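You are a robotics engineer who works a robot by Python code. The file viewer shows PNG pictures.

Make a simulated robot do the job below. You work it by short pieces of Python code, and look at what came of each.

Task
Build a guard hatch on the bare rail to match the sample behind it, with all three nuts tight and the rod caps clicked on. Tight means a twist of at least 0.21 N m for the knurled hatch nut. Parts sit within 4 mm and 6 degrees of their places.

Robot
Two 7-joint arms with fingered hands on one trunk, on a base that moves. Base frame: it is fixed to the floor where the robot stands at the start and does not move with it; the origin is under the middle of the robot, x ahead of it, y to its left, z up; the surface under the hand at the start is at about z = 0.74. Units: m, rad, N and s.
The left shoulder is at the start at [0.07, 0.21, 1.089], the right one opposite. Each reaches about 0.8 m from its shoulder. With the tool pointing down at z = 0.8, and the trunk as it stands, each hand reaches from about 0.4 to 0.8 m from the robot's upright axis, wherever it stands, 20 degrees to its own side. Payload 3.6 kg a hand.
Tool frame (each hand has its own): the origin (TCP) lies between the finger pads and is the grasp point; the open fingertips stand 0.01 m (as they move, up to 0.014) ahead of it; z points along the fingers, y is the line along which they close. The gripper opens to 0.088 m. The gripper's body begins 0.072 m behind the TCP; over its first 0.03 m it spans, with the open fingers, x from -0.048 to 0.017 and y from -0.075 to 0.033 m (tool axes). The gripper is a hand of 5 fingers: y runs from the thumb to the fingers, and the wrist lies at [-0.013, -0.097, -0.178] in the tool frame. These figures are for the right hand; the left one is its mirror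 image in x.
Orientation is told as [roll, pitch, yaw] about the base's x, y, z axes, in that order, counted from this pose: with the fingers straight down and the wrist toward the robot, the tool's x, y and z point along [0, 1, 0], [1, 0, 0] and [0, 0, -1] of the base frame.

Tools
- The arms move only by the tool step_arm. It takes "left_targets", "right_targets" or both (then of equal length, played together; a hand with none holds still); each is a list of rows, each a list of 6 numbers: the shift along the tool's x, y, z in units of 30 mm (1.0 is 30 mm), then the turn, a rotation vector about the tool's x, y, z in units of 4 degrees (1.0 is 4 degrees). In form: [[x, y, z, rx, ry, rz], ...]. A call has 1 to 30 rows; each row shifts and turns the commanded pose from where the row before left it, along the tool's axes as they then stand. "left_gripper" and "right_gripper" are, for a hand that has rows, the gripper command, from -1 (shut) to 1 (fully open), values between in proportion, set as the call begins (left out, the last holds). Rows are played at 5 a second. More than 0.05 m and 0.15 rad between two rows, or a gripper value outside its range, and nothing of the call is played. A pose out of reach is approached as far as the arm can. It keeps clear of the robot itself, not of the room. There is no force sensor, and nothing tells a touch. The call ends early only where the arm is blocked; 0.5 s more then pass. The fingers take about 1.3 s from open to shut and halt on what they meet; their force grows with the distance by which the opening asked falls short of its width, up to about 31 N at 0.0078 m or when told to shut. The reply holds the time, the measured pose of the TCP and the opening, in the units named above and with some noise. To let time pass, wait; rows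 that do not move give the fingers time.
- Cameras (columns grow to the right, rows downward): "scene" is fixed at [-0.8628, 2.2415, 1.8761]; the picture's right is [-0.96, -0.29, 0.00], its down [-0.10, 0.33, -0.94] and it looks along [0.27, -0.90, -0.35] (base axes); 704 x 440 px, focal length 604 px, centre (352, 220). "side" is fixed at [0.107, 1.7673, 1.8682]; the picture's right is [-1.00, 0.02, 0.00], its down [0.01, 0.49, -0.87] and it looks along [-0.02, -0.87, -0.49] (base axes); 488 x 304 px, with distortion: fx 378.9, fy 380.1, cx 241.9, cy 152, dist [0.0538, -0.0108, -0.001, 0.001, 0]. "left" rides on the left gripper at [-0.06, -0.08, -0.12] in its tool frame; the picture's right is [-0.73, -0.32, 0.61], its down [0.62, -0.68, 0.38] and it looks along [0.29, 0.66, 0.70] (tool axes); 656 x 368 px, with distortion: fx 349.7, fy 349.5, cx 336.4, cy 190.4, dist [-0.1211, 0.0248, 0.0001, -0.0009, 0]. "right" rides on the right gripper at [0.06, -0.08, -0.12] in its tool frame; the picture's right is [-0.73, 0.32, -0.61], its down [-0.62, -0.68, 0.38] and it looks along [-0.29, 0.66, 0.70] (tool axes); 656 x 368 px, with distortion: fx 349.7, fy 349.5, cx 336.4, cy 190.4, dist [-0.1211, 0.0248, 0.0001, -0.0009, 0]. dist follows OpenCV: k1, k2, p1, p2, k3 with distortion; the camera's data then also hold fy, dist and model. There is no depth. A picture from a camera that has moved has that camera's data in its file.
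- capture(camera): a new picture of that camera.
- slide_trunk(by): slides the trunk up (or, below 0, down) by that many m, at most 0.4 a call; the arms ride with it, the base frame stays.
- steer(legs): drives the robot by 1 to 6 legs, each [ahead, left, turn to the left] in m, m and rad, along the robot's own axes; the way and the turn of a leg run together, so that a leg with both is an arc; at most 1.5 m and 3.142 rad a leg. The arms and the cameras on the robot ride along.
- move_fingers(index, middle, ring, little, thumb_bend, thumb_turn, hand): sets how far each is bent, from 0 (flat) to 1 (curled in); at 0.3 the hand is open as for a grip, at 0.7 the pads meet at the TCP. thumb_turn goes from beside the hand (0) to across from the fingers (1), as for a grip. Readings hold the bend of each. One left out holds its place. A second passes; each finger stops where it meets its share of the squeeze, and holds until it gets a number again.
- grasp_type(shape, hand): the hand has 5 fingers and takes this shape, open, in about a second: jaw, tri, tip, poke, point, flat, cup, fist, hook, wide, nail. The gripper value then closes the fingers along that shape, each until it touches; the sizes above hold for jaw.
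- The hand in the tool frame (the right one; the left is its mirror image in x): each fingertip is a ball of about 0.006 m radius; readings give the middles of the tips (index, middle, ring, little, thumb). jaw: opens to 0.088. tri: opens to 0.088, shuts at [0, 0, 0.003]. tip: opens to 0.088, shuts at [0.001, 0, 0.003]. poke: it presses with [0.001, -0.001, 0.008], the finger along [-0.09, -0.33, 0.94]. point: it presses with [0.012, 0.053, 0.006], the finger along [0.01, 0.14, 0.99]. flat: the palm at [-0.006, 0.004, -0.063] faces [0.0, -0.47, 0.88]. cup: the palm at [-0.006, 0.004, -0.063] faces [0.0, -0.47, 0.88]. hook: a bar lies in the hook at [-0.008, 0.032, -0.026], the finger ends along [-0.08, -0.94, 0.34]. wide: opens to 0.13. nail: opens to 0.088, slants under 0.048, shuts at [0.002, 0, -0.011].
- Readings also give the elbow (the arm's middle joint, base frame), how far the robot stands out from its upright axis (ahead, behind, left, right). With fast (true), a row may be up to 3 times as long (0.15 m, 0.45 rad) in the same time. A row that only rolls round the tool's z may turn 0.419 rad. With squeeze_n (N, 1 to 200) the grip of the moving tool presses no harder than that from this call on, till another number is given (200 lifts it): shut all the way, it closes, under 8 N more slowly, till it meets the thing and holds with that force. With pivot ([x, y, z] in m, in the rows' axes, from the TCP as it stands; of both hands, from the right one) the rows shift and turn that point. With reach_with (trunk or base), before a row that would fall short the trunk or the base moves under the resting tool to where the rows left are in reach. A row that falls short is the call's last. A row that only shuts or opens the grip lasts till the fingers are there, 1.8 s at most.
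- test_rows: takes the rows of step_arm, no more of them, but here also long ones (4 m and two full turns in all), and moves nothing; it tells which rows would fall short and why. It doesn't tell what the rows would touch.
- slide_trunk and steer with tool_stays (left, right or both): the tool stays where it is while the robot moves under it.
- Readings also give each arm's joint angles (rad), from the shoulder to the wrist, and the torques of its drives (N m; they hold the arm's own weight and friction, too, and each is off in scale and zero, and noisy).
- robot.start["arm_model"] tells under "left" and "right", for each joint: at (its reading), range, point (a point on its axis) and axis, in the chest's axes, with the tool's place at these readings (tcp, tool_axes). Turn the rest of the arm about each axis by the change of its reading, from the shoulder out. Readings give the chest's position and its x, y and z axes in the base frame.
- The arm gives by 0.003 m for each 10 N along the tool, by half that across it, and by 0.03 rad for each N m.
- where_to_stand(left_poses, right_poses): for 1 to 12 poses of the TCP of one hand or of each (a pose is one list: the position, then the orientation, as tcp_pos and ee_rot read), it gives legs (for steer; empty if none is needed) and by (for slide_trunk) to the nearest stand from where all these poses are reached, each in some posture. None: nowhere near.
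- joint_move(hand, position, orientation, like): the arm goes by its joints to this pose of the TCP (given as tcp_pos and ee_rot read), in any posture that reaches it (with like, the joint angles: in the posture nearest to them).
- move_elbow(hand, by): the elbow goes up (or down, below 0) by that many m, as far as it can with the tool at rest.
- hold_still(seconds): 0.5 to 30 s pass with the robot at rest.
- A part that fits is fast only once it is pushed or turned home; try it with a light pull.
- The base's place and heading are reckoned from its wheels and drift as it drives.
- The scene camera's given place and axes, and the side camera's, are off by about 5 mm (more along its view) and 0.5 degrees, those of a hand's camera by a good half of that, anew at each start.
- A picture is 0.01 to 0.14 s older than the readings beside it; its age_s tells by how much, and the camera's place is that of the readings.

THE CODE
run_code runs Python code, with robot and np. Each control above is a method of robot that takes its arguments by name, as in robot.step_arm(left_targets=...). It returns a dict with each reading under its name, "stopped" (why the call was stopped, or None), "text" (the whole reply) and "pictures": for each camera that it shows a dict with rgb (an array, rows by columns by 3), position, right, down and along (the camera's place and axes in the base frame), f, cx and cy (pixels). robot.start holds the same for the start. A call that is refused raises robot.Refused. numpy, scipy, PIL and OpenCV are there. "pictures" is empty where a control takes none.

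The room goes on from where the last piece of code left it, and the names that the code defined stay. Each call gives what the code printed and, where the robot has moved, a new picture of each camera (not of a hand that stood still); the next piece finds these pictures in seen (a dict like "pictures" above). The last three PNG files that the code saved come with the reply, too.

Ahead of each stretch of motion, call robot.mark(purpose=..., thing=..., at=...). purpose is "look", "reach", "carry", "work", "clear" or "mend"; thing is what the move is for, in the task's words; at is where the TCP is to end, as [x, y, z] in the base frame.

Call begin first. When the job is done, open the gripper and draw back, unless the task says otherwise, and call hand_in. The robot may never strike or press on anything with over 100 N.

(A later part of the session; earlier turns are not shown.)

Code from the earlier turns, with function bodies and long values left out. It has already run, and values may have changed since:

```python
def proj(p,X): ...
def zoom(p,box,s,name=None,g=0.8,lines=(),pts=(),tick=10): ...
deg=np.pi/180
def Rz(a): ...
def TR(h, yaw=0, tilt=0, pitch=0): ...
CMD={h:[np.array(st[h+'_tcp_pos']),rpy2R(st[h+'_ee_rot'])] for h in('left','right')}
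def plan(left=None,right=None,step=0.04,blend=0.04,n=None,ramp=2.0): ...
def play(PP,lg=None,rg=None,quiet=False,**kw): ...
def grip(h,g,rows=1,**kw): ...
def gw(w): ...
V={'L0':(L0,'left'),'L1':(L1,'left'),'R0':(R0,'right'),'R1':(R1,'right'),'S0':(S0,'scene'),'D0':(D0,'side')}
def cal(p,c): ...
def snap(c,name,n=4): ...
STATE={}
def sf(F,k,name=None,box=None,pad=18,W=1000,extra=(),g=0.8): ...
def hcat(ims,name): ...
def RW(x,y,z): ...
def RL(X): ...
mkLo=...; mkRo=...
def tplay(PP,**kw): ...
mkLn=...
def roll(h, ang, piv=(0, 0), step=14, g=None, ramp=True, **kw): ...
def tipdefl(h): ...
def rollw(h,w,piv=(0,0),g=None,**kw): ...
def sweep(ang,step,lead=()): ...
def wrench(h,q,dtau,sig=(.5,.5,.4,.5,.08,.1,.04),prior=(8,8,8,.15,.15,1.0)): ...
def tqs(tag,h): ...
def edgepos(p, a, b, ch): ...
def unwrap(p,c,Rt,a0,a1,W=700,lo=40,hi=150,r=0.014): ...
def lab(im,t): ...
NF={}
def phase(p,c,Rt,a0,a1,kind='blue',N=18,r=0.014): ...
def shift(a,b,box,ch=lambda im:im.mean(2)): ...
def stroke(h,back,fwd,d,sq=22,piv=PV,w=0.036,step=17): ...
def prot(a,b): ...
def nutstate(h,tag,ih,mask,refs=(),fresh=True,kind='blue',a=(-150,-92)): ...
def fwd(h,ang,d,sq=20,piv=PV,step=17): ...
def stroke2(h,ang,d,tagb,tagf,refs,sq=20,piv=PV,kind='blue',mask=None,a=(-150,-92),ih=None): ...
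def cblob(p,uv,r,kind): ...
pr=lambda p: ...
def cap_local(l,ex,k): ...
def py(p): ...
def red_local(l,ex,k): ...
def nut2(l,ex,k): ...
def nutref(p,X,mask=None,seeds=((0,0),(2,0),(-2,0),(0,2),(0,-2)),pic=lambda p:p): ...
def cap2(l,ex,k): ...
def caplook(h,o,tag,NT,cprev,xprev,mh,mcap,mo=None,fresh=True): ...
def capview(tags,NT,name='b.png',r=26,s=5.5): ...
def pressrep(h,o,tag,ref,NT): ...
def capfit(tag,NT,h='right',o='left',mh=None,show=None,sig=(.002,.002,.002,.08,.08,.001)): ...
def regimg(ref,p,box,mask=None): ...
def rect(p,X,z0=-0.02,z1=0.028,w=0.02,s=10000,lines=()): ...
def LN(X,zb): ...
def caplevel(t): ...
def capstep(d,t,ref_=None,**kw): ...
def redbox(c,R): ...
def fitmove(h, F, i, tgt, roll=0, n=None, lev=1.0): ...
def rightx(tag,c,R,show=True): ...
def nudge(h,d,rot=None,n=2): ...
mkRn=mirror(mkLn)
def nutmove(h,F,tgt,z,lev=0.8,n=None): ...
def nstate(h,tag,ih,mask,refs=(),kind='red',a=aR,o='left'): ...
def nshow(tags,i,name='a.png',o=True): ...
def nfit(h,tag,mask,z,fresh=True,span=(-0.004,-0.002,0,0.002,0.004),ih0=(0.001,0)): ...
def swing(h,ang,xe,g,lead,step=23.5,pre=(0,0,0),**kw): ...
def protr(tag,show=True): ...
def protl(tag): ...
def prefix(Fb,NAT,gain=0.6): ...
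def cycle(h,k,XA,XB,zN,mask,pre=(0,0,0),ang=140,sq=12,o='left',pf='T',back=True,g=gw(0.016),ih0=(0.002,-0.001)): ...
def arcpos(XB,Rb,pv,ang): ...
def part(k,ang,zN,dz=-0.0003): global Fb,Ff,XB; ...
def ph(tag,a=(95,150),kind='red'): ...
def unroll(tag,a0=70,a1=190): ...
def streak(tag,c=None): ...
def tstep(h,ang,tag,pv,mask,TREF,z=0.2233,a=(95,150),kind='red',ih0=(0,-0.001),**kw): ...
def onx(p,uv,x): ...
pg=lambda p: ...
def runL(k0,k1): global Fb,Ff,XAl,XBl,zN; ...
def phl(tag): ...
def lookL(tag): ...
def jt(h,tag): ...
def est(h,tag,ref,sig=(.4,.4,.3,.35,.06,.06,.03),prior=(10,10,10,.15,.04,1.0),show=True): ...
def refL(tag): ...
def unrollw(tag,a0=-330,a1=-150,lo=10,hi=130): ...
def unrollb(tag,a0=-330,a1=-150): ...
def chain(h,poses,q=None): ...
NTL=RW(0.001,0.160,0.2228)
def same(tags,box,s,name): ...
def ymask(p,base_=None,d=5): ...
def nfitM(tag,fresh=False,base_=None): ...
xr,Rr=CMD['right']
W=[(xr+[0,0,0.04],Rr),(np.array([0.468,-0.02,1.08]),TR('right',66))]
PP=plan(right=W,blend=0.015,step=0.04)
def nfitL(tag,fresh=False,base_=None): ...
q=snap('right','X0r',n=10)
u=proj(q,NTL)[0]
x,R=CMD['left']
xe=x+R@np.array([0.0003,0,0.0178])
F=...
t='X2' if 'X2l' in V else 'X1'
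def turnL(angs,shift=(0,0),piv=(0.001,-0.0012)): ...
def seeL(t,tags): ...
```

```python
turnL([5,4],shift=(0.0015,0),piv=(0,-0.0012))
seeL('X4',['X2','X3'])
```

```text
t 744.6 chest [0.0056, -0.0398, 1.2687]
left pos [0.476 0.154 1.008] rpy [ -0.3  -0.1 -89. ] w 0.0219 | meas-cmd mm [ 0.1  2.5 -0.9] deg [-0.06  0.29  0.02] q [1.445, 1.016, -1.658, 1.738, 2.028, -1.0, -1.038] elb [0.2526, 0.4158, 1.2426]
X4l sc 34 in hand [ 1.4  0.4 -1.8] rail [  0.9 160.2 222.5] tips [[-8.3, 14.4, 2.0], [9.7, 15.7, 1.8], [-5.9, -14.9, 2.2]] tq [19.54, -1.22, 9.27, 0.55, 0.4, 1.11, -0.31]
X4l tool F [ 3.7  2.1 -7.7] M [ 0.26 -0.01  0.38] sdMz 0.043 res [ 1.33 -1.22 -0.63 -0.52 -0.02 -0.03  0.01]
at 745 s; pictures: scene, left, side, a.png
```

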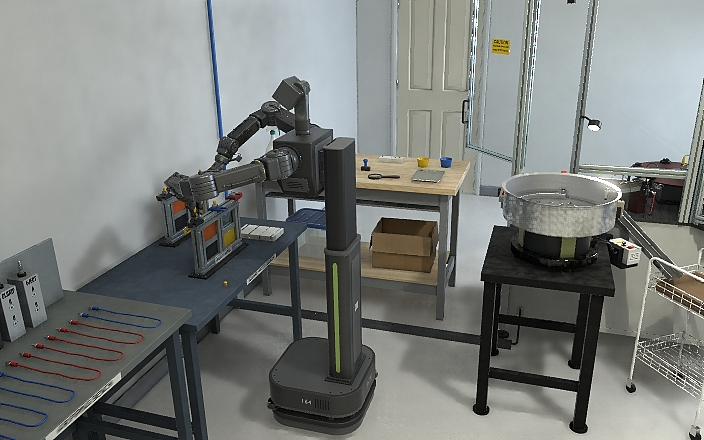

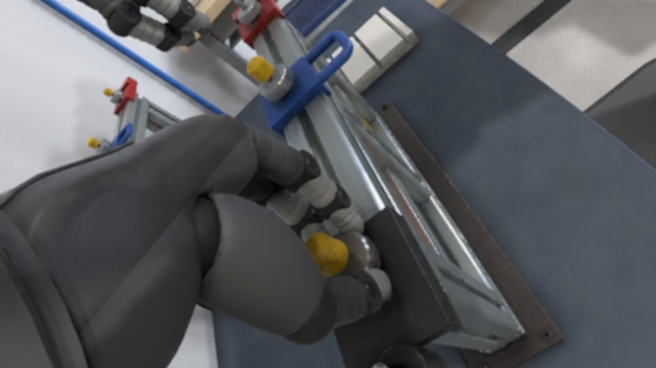

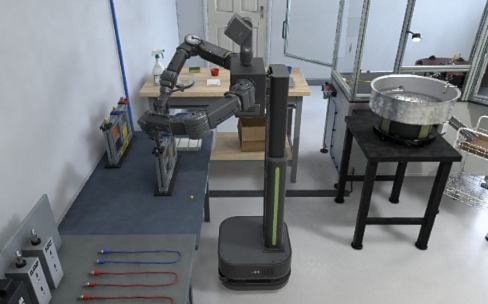

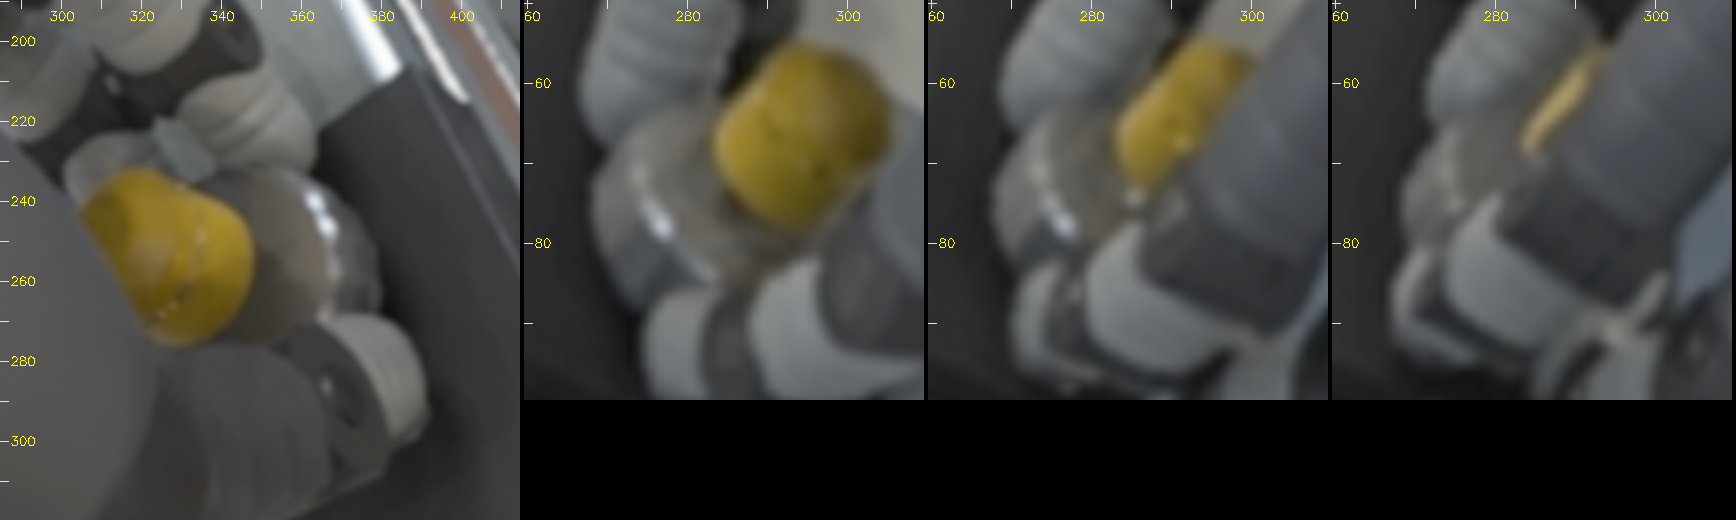

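```python
for ref in('U14o','U16b'): est('left','X4l',ref)
est('left','X3l','U14o')
for t in('U16b','U16g','U16o','X0l','X1l','X2l','X3l','X4l'):
    try: print(t,phl(t))
    except Exception as e: print(t,e)
hcat([zoom(cal(*V[t]),(335,225,395,295),6.5) for t in('X1l','X2l','X3l','X4l')],'a.png')
```

```text
X4l tool F [ 4.4  2.6 -4.5] M [0.07 0.   0.37] sdMz 0.043 res [-0.19  0.02  0.23  0.3  -0.02 -0.    0.  ]
X4l tool F [ 4.8  3.1 -4. ] M [ 0.16 -0.    0.27] sdMz 0.043 res [ 0.06 -0.4   0.17  0.12 -0.03 -0.02  0.01]
X3l tool F [ 1.2  3.2 -1.6] M [0.11 0.01 0.1 ] sdMz 0.044 res [-0.53  0.31  0.51  0.98 -0.06  0.01  0.01]
   phase hand 2.6 world 4.6 amp 0.30 res 0.08
U16b 4.552465082271169
   phase hand 6.1 world 1.3 amp 0.20 res 0.48
U16g 1.2706715145043006
   phase hand 4.7 world 13.3 amp 0.31 res 0.25
U16o 13.342110470183798
   phase hand 14.6 world 14.3 amp 0.38 res 0.11
X0l 14.27171546597799
   phase hand 14.4 world 14.1 amp 0.32 res 0.12
X1l 14.098687931133497
   phase hand 11.7 world 11.4 amp 0.45 res 0.41
X2l 11.422034989658627
   phase hand 9.8 world 9.4 amp 1.13 res 1.14
X3l 9.409159914400632
   phase hand 6.4 world 17.4 amp 0.56 res 0.72
X4l 17.370548899995327
at 745 s; pictures: a.png
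```

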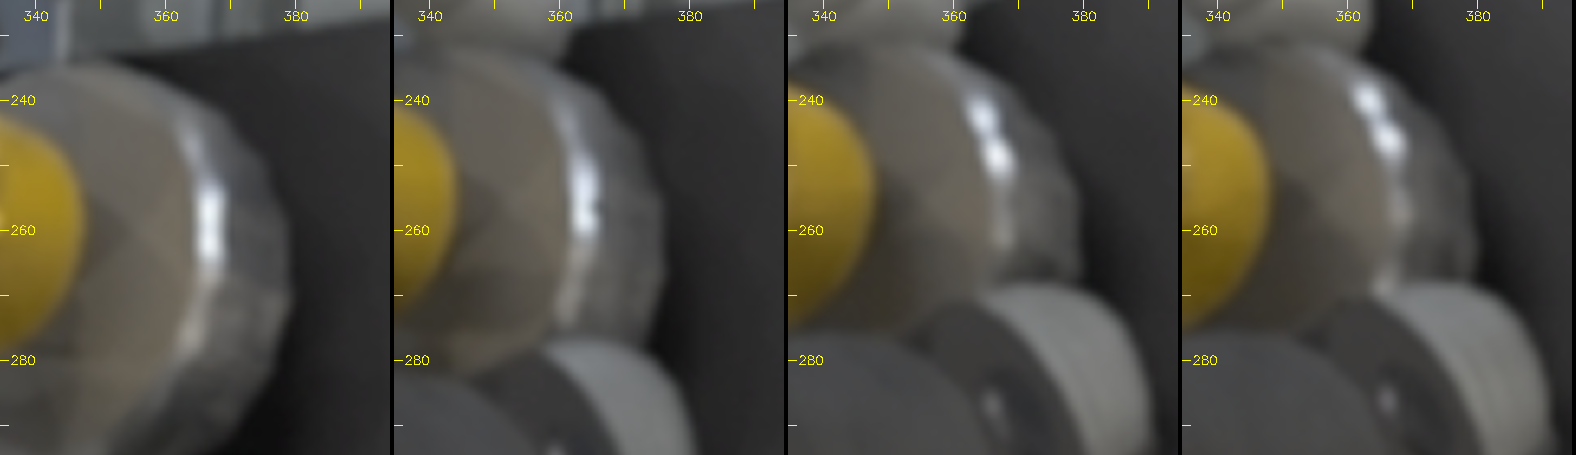

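```python
turnL([4,3],shift=(0.0005,0),piv=(0,-0.0012))
seeL('X5',['X3','X4']); est('left','X5l','U14o'); est('left','X5l','U16b')
hcat([zoom(cal(*V[t]),(335,225,395,295),6.5) for t in('X3l','X4l','X5l')],'b.png')
```

```text
t 745.4 chest [0.0056, -0.0399, 1.2692]
left pos [0.476 0.154 1.008] rpy [ -0.3   0.1 -95.6] w 0.022 | meas-cmd mm [-0.2  2.6 -1.1] deg [0.15 0.33 0.37] q [1.456, 0.984, -1.67, 1.688, 2.08, -1.066, -1.169] elb [0.2577, 0.4088, 1.2416]
X5l sc 31 in hand [ 1.2  0.1 -2.2] rail [  2.5 159.5 223.1] tips [[-8.3, 14.4, 2.0], [9.7, 15.7, 1.8], [-5.9, -14.9, 2.2]] tq [19.97, -1.55, 9.13, 0.15, 0.45, 1.16, -0.42]
X5l tool F [ 4.7  1.7 -7.6] M [ 0.2  -0.02  0.48] sdMz 0.042 res [ 1.58 -1.37 -0.92 -0.86  0.   -0.03  0.01]
X5l tool F [ 5.4  2.3 -4.4] M [ 0.02 -0.    0.46] sdMz 0.042 res [ 0.1  -0.12 -0.04 -0.06 -0.   -0.    0.  ]
X5l tool F [ 5.7  2.6 -3.9] M [ 0.11 -0.01  0.37] sdMz 0.042 res [ 0.34 -0.56 -0.11 -0.26 -0.01 -0.02  0.  ]
at 745 s; pictures: scene, left, side, a.png, b.png
```

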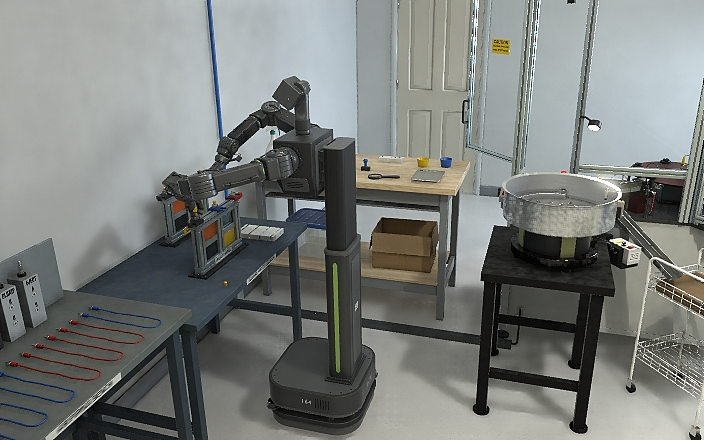

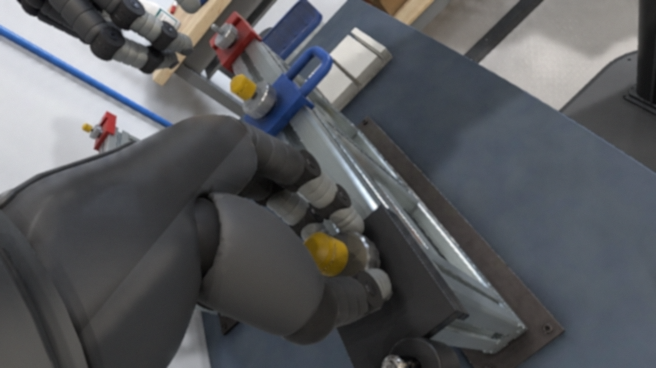

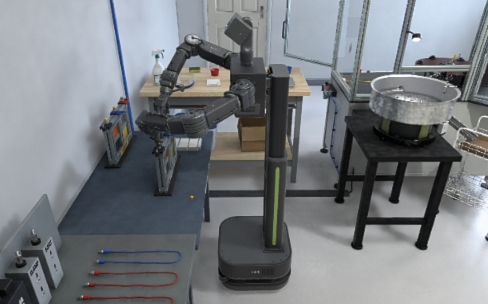

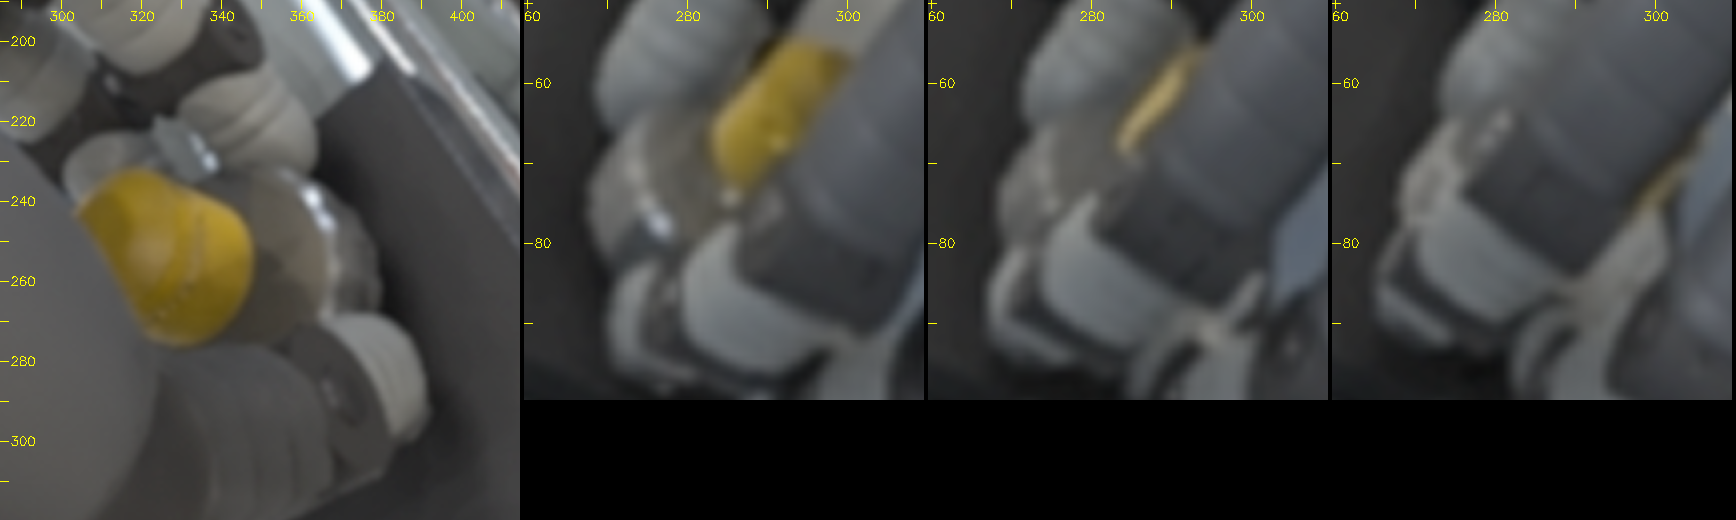

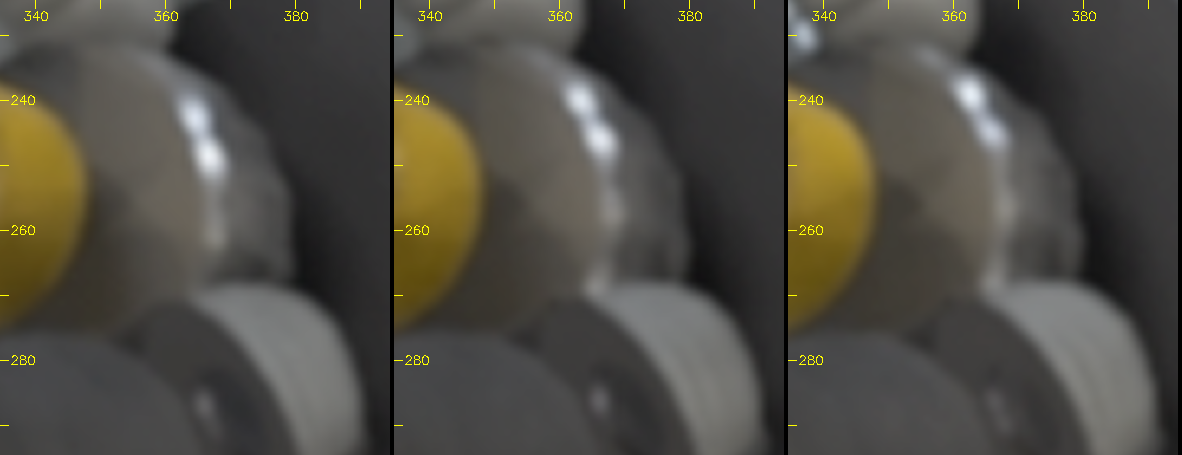

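```python
robot.mark(purpose='clear',thing='left nut',at=[float(v) for v in CMD['left'][0]])
grip('left',gw(0.038),squeeze_n=20)
F=nfitL('X6l',True,mkLo); snap('right','X6r',n=10); print(phl('X6l'))
for t in('X2l','X3l','X4l','X5l'):
    y0,y1,y=[STATE[k][0]['left_ee_rot'][2] for k in('X1l','X6l',t)]; f=(y-y0)/(y1-y0); est('left',t,(1-f)*tqs('X1l','left')+f*tqs('X6l','left'))
hcat([zoom(cal(*V['X6l']),(285,190,415,320),4)]+[zoom(cal(*V[k+'r']),(260,50,310,100),8) for k in ('X1','X6')],'a.png')
print('right nut before:'); 
for t in('T18c','T18d','T18e','T18g','T19f'):
    y0,y1,y=[STATE[k][0]['right_ee_rot'][2] for k in('T18b','T19o',t)]; f=(y-y0)/(y1-y0); est('right',t,(1-f)*tqs('T18b','right')+f*tqs('T19o','right'))
print(RL(NF['T19o']['c'])*1e3,RL(NF['T18b']['c'])*1e3, ph('T19o')[:4])
```

```text
t 747.0 chest [0.0062, -0.0403, 1.2687]
left pos [0.479 0.152 1.009] rpy [ -0.1   0.1 -96.3] w 0.0373 | meas-cmd mm [2.  0.4 0.1] deg [ 0.12  0.04 -0.26] q [1.456, 0.979, -1.667, 1.682, 2.084, -1.072, -1.18] elb [0.2641, 0.4098, 1.2425]
X6l sc 58 in hand [-1.2 -2.1 -2.5] rail [  1.4 160.5 222.7] tips [[-6.8, 25.1, 4.2], [6.1, 24.7, 3.3], [0.5, -26.1, 2.4]] tq [17.02, 1.55, 6.3, 0.78, 0.33, 0.09, 0.04]
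   phase hand 3.0 world 6.7 amp 0.17 res 0.09
6.708522325931909
X2l tool F [ 1.3  3.2 -1.9] M [ 0.26 -0.01 -0.  ] sdMz 0.047 res [ 0.26 -1.04  0.19 -0.57  0.   -0.05  0.  ]
X3l tool F [ 1.1  3.7 -2.5] M [0.29 0.   0.11] sdMz 0.044 res [ 0.21 -0.71  0.21  0.23 -0.06 -0.03  0.01]
X4l tool F [ 4.6  3.5 -4.4] M [ 0.21 -0.01  0.37] sdMz 0.043 res [ 0.16 -0.93  0.17 -0.41 -0.03 -0.04  0.01]
X5l tool F [ 5.8  3.4 -3.6] M [ 0.14 -0.01  0.46] sdMz 0.042 res [ 0.17 -1.04  0.07 -0.76 -0.01 -0.04  0.01]
right nut before:
T18c tool F [ 0.9  3.2 -0.7] M [-0.06 -0.01  0.01] sdMz 0.042 res [-0.27 -0.17  0.12  0.23 -0.02 -0.02  0.  ]
T18d tool F [-0.5  2.8 -0.9] M [-0.11 -0.01  0.08] sdMz 0.042 res [-0.5  -0.21  0.2   0.31 -0.03 -0.03  0.  ]
T18e tool F [-0.8  3.  -1.3] M [-0.18 -0.    0.11] sdMz 0.042 res [-0.69  0.17  0.16  0.52 -0.05 -0.02  0.  ]
T18g tool F [-1.9  1.7 -0.9] M [-0.09 -0.    0.27] sdMz 0.042 res [-0.47 -0.11  0.18  0.19 -0.02 -0.02  0.  ]
T19f tool F [-0.8  1.8 -0.3] M [-0.05 -0.    0.38] sdMz 0.042 res [ 0.29 -0.42 -0.25  0.05 -0.   -0.    0.  ]
[   1.92  -159.356  224.24 ] [   3.893 -159.382  224.138] (np.float64(3.7763679256209337), np.float64(-28.593878409594986), np.float64(0.425876360507926), np.float64(0.14410258050675487))
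at 747 s; pictures: scene, left, side, a.png
```

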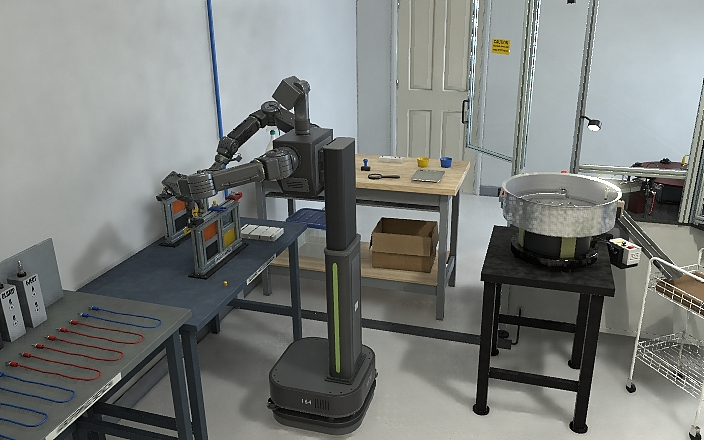

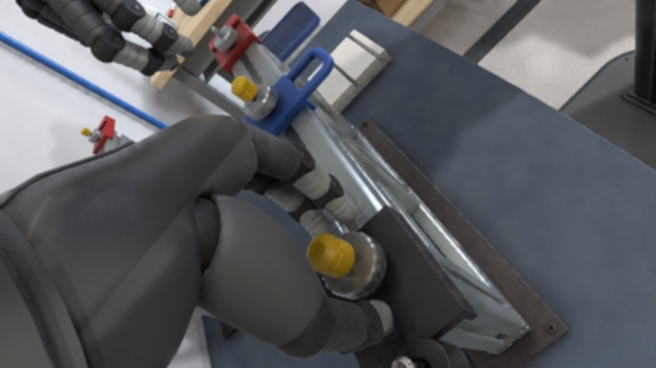

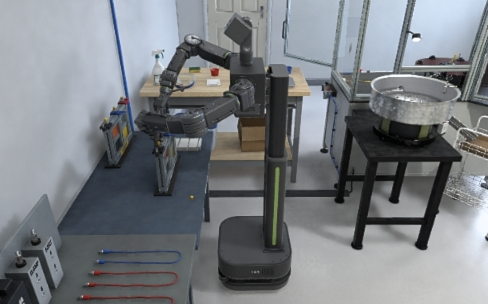

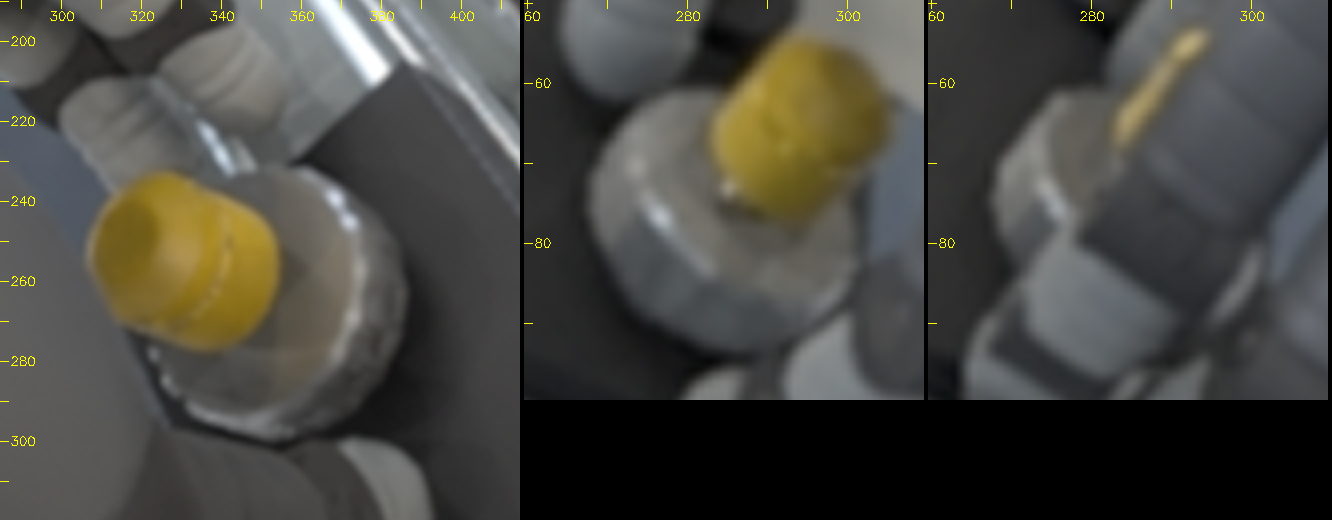

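```python
print([(k,round(STATE[k][0]['right_ee_rot'][2]/deg),round(STATE[k][1]['right'][0][2]*1e3,1)) for k in STATE if k[0]=='T' and V[k][1]=='right'])
NTR=RW(0.002,-0.160,0.2235); Rn=TR('right',50)
xe=np.r_[NTR[:2],1.0105]-Rn@[0.0005,-0.0018,0]-np.array([0.003,-0.001,0])
W=[(np.r_[xe[:2],1.075],Rn),(xe,Rn)]
PP=plan(right=W,blend=0.025,step=0.035)
print(np.round([p_[0] for p_ in PP['right']],3)); q=chain('right',PP['right']+[(xe,TR('right',y)) for y in(40,30,20,10,5)])
p=cal(*V['X6l']); u=proj(p,NTR)[0]
hcat([zoom(p,(u[0]-45,u[1]-35,u[0]+45,u[1]+45),7),zoom(cal(*V['T19o']),(180,130,460,368),2.4)],'a.png')
```

```text
[('T1f', -15, np.float64(1013.5)), ('T2b', 125, np.float64(1015.0)), ('T2f', -15, np.float64(1016.0)), ('T3b', 125, np.float64(1016.0)), ('T3f', -15, np.float64(1014.6)), ('T4b', 125, np.float64(1014.1)), ('T4f', -15, np.float64(1014.2)), ('T5b', 125, np.float64(1013.7)), ('T5f', -15, np.float64(1013.8)), ('T6b', 125, np.float64(1013.3)), ('T6f', -15, np.float64(1013.4)), ('T7b', 125, np.float64(1012.9)), ('T7f', -16, np.float64(1013.0)), ('T8b', 125, np.float64(1012.5)), ('T8f', -15, np.float64(1012.6)), ('T9b', 125, np.float64(1012.1)), ('T9f', -15, np.float64(1013.5)), ('T10b', 125, np.float64(1012.6)), ('T10f', -15, np.float64(1013.2)), ('T11b', 125, np.float64(1012.3)), ('T11f', -15, np.float64(1012.7)), ('T12b', 54, np.float64(1012.4)), ('T12f', -15, np.float64(1012.7)), ('T13b', 95, np.float64(1011.6)), ('T13f', -15, np.float64(1012.4)), ('T14b', 95, np.float64(1011.3)), ('T14f', -15, np.float64(1012.1)), ('T15b', 95, np.float64(1011.0)), ('T15f', -15, np.float64(1011.8)), ('T16b', 35, np.float64(1011.5)), ('T16f', -15, np.float64(1012.3)), ('T17a', -23, np.float64(1012.3)), ('T17b', -31, np.float64(1012.3)), ('T18b', 17, np.float64(1012.1)), ('T18c',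 17, np.float64(1012.1)), ('T18d', 8, np.float64(1012.1)), ('T18e', -1, np.float64(1012.1)), ('T18g', -10, np.float64(1012.1)), ('T19f', -28, np.float64(1012.1)), ('T19o', -29, np.float64(1012.1))]
[[ 0.468 -0.029  1.08 ]
 [ 0.47  -0.055  1.079]
 [ 0.472 -0.09   1.078]
 [ 0.474 -0.125  1.076]
 [ 0.476 -0.156  1.071]
 [ 0.476 -0.165  1.045]
 [ 0.476 -0.165  1.019]
 [ 0.476 -0.165  1.01 ]]
0 [ 0.468 -0.029  1.08 ] err 0.0 marg 0.57 4 [ 1.8   0.56 -1.88  1.94  1.5  -0.7   0.3 ]
3 [ 0.474 -0.125  1.076] err 0.0 marg 0.44 4 [ 1.63  0.88 -1.7   2.07  1.38 -0.86  0.31]
6 [ 0.476 -0.165  1.019] err 0.0 marg 0.45 4 [ 1.41  0.99 -1.63  2.07  1.22 -0.82  0.3 ]
9 [ 0.476 -0.165  1.01 ] err 0.0 marg 0.36 4 [ 1.34  0.96 -1.59  2.15  0.87 -1.    0.85]
12 [ 0.476 -0.165  1.01 ] err 0.0 marg 0.2 6 [ 1.59  0.83 -1.89  2.2   0.73 -1.21  1.52]
at 747 s; pictures: a.png
```

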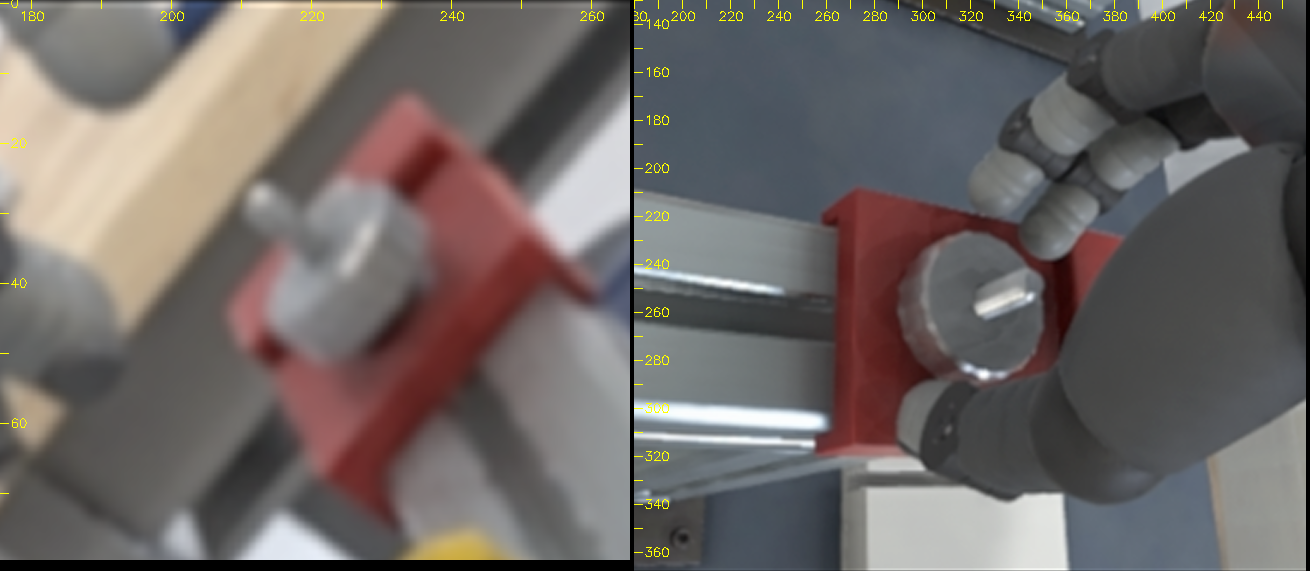

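```python
for t in('T12b','T13b','T15b','T16b','T18b'):
    print(t,np.round(NF[t]['ih']*1e3,1) if t in NF else None,STATE[t][0]['right_width'],STATE[t][0]['right_joint torques'])
hcat([zoom(cal(*V[t]),(220,160,420,360),2.6) for t in('T12b','T16b','T18b')],'a.png')
```

```text
T12b [ 2.2 -2.3 -1.6] 0.0361 [7.51, -1.62, 7.34, -0.46, -0.11, 0.42, 0.11]
T13b [ 2.7 -2.7 -2.1] 0.0354 [8.36, 0.35, 7.78, -0.15, 0.37, 0.13, 0.03]
T15b [ 1.8 -1.5 -2.7] 0.0366 [8.42, 0.32, 7.93, -0.13, 0.37, 0.13, 0.04]
T16b [-0.7 -3.1 -2.6] 0.0351 [7.92, -1.39, 6.58, -0.29, -0.21, 0.15, 0.04]
T18b [ 0.2 -3.6 -3.4] 0.0359 [7.43, -1.07, 6.97, -0.25, -0.31, 0.06, 0.09]
at 747 s; pictures: a.png
```

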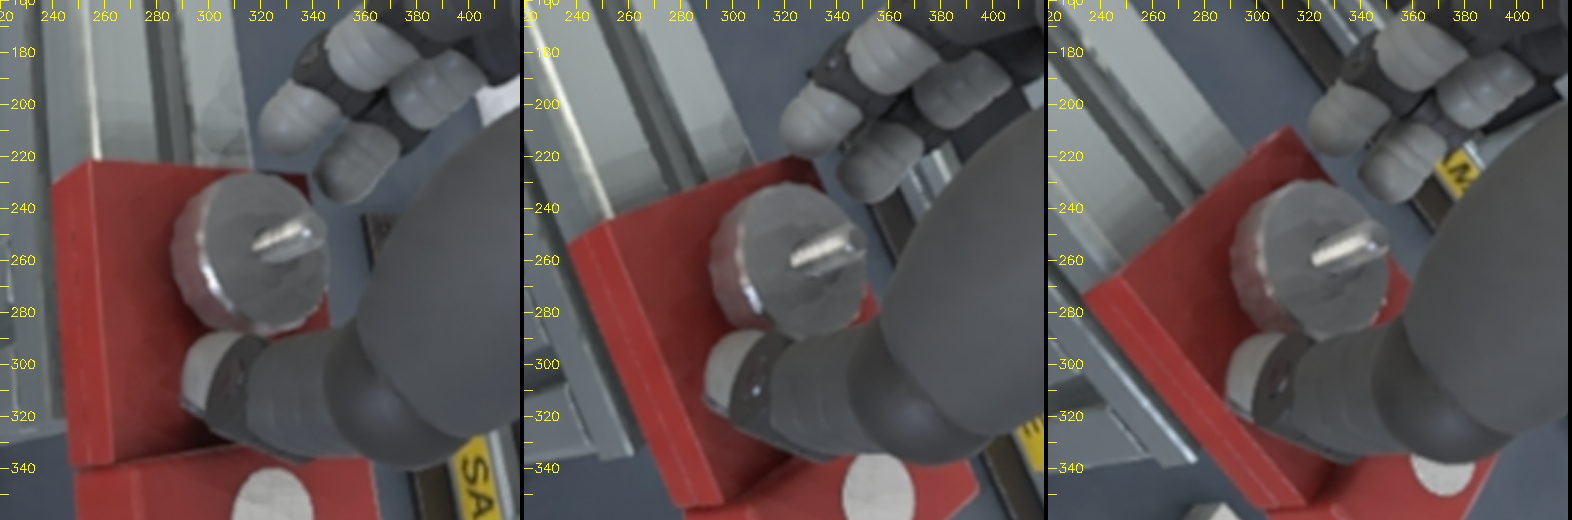

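```python
Rn=TR('right',42)
xe=np.r_[NTR[:2],1.0112]-Rn@[0.0008,-0.0018,0]-np.array([0.002,-0.0005,0])
W=[(np.r_[xe[:2],1.075],Rn),(xe,Rn)]
PP=plan(right=W,blend=0.025,step=0.03,ramp=2.5)
robot.mark(purpose='reach',thing='right nut',at=[float(v) for v in xe])
tplay(PP,rg=gw(0.038),squeeze_n=20)
def nfitR(tag,m): snap('right',tag,n=10); return nfit('right',tag,m,0.2232,fresh=False,span=(-0.0045,-0.003,-0.0015,0,0.0015,0.003,0.0045),ih0=(0.0005,-0.002))
F=nfitR('Y1r',mkRo); snap('left','Y1l',n=10); print(ph('Y1r')[:4])
hcat([sf(F,0,W=500),zoom(cal(*V['Y1r']),(220,160,420,360),2.6)],'a.png')
```

```text
t 749.7 chest [0.0064, -0.0413, 1.2692]
right pos [ 0.481 -0.168  1.009] rpy [ 0.2  0.2 41.5] w 0.0373 | meas-cmd mm [ 3.9 -2.1 -2.5] deg [ 0.01  0.24 -0.52] q [1.824, 0.901, -2.155, 2.093, 1.052, -0.614, 0.747] elb [0.2812, -0.4749, 1.3068]
Y1r sc 65 in hand [ 2.5 -1.5 -2.8] rail [   4.2 -160.3  224.3] tips [[7.2, 24.5, 3.3], [-7.4, 24.1, 2.9], [0.4, -24.9, 3.4]] tq [7.4, -0.71, 7.12, 0.03, -0.2, 0.28, 0.07]
(np.float64(14.702034975285216), np.float64(41.49420816728922), np.float64(0.34479162164453325), np.float64(0.14330417032366627))
at 750 s; pictures: scene, right, side, a.png
```

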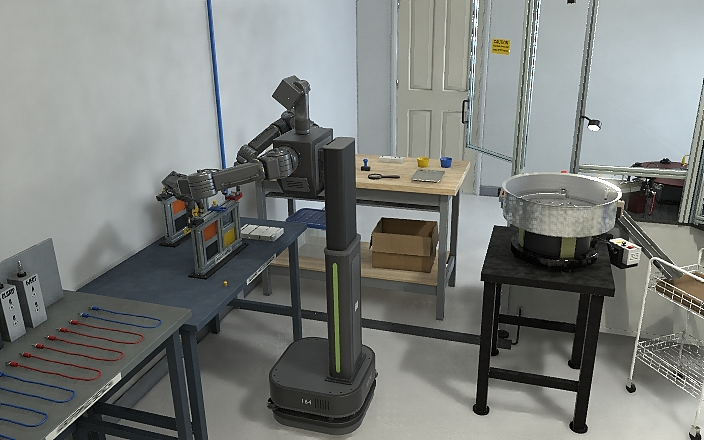

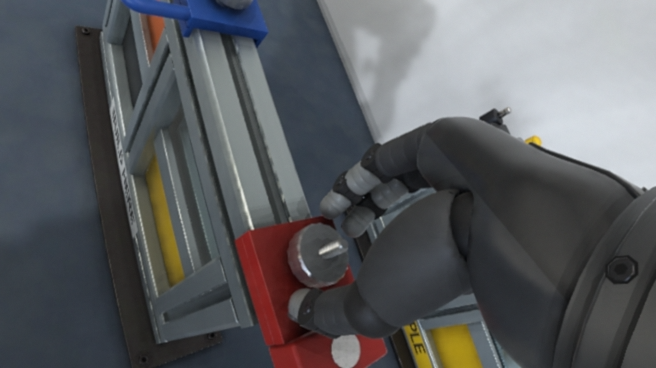

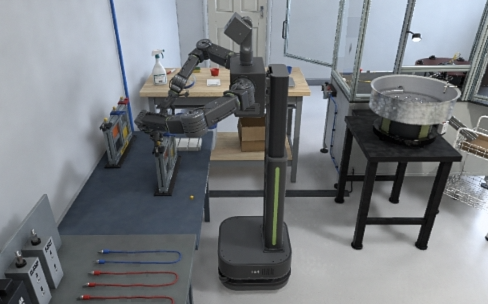

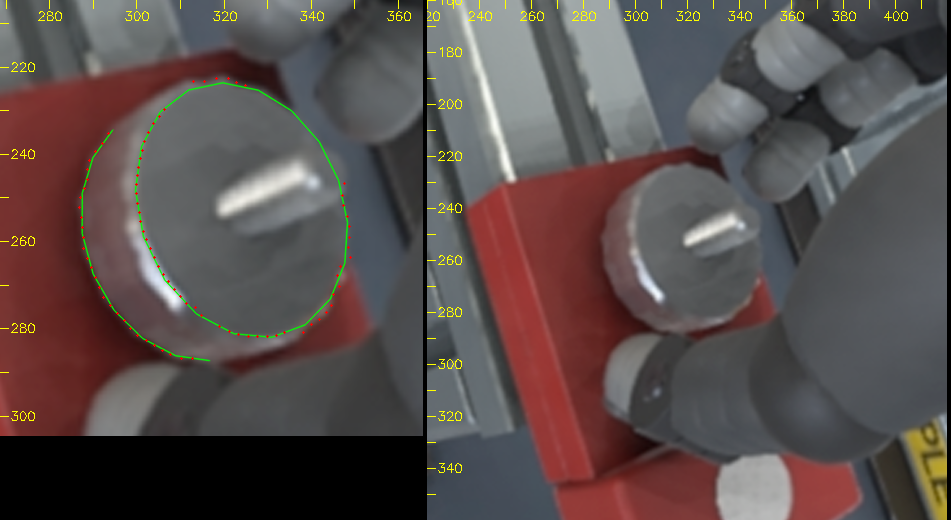

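```python
robot.mark(purpose='work',thing='right nut',at=[float(v) for v in CMD['right'][0]])
grip('right',gw(0.0125),squeeze_n=20)
F=nfitR('Y2r',mkRn); est('right','Y2r','Y1r')
rollw('right',[6,8,8,6],piv=(0.0015,-0.0015))
F=nfitR('Y3r',mkRn); snap('left','Y3l',n=10); est('right','Y3r','Y1r'); est('right','Y3r','T18b')
for t in('Y1r','Y2r','Y3r'):
    a=ph(t); print(t,'world phase',round((a[0]+a[1])%20,1),np.round(a[2:4],2))
hcat([zoom(cal(*V[t]),(270,200,380,320),4.5) for t in('Y2r','Y3r')],'a.png')
```

```text
t 750.9 chest [0.0063, -0.0425, 1.2702]
right pos [ 0.48  -0.169  1.01 ] rpy [ 0.1  0.2 41.4] w 0.0208 | meas-cmd mm [ 2.6 -3.1 -1.5] deg [-0.03  0.2  -0.63] q [1.822, 0.902, -2.157, 2.094, 1.052, -0.614, 0.747] elb [0.2814, -0.476, 1.3074]
Y2r sc 56 in hand [ 3.2 -0.1 -3.2] rail [   4.5 -159.9  224. ] tips [[7.9, 15.8, 2.9], [-7.4, 14.3, 0.7], [0.1, -17.2, 1.6]] tq [7.9, -1.48, 8.52, -0.06, -0.37, 0.68, 0.13]
Y2r tool F [ 0.3  3.  -0.8] M [ 0.05 -0.01  0.02] sdMz 0.045 res [-0.3  -0.23  0.31  0.16 -0.02 -0.03  0.  ]
t 752.3
right pos [ 0.479 -0.168  1.008] rpy [ 0.2 -0.2 13.9] w 0.0184 | meas-cmd mm [ 1.8 -1.3 -2.8] deg [ 0.28 -0.17 -0.08] q [1.719, 0.862, -2.032, 2.197, 0.756, -1.018, 1.41] elb [0.2984, -0.4652, 1.2895]
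Y3r sc 70 in hand [ 1.7 -0.2 -3.3] rail [   2.6 -159.8  224.1] tips [[9.3, 15.2, 3.7], [-8.3, 14.1, 2.3], [-7.5, -15.4, 1.3]] tq [8.17, -0.66, 7.7, -0.39, -0.55, 0.01, 0.24]
Y3r tool F [-0.8  1.2 -1.2] M [-0.11 -0.01  0.22] sdMz 0.042 res [-0.15 -0.49 -0.04  0.41 -0.04 -0.03  0.  ]
Y3r tool F [-0.1  0.6 -1.6] M [-0.07  0.    0.16] sdMz 0.042 res [-0.15  0.19 -0.02  0.22 -0.02  0.    0.  ]
Y1r world phase 16.2 [0.34 0.14]
Y2r world phase 15.9 [0.29 0.09]
Y3r world phase 16.4 [0.31 0.14]
at 752 s; pictures: scene, right, side, a.png
```

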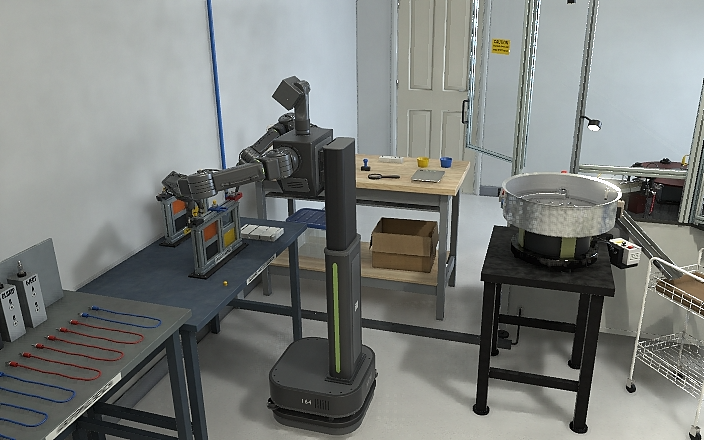

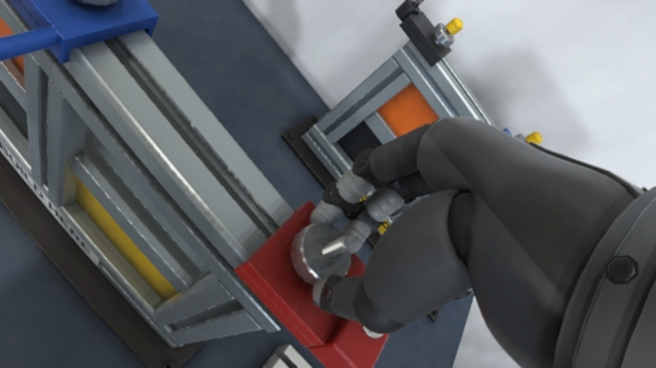

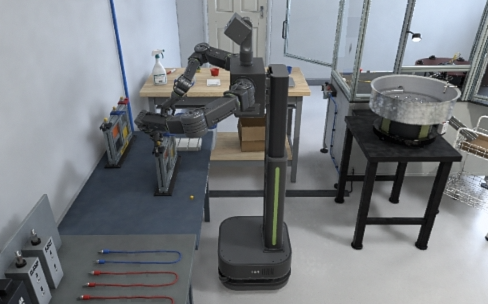

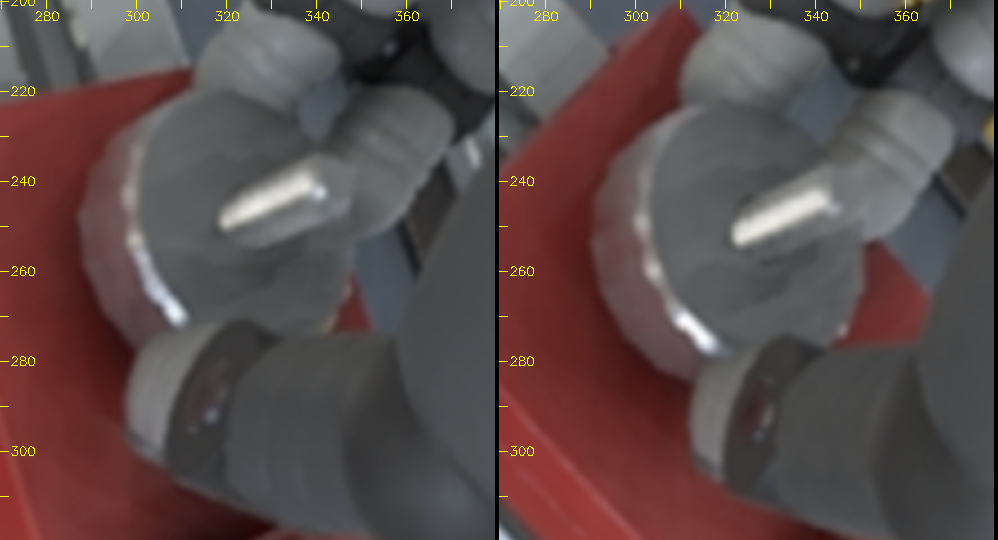

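```python
def turnH(h,angs,shift=(0,0),piv=(0.001,-0.0012)):
    x,R=CMD[h]; pv=np.r_[piv,0]; c=x+R@pv; P=[]; a=0; tot=sum(angs)
    for d in angs:
        a+=d; R2=R@Rz(a); P.append((c-R2@pv+R2@np.r_[shift,0]*a/tot,R2))
    return play({h:P})
turnH('right',[5,5],shift=(0.001,0),piv=(0.001,-0.0012))
F=nfitR('Y4r',mkRn); est('right','Y4r','Y1r'); est('right','Y4r','T18b')
for t in('Y4r',):
    a=ph(t); print(t,'world phase',round((a[0]+a[1])%20,1),np.round(a[2:4],2))
hcat([zoom(cal(*V[t]),(270,200,380,320),4.5) for t in('Y3r','Y4r')],'a.png')
```

```text
t 753.3 chest [0.0062, -0.0439, 1.267]
right pos [ 0.479 -0.175  1.008] rpy [ 0.2 -0.1  3.3] w 0.0192 | meas-cmd mm [ 2.  -8.7 -2.9] deg [ 0.18 -0.05 -0.68] q [1.712, 0.815, -2.019, 2.206, 0.747, -1.166, 1.599] elb [0.3029, -0.4541, 1.2888]
Y4r sc 66 in hand [ 7.2 -0.8 -3.8] rail [   3.6 -161.1  223.8] tips [[6.6, 16.1, 2.9], [-8.2, 9.3, -1.0], [-3.8, -14.6, 1.5]] tq [8.38, -4.74, 10.38, 1.93, -0.66, 1.79, 0.65]
Y4r tool F [ 9.   0.9 -3. ] M [-0.2  -0.02  0.36] sdMz 0.042 res [-0.54 -1.16  0.11  0.49 -0.05 -0.07  0.  ]
Y4r tool F [ 9.7  0.4 -3.3] M [-0.14 -0.01  0.31] sdMz 0.042 res [-0.5  -0.47  0.14  0.38 -0.03 -0.04  0.  ]
Y4r world phase 15.1 [0.38 0.13]
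at 753 s; pictures: scene, right, left, side, a.png
```

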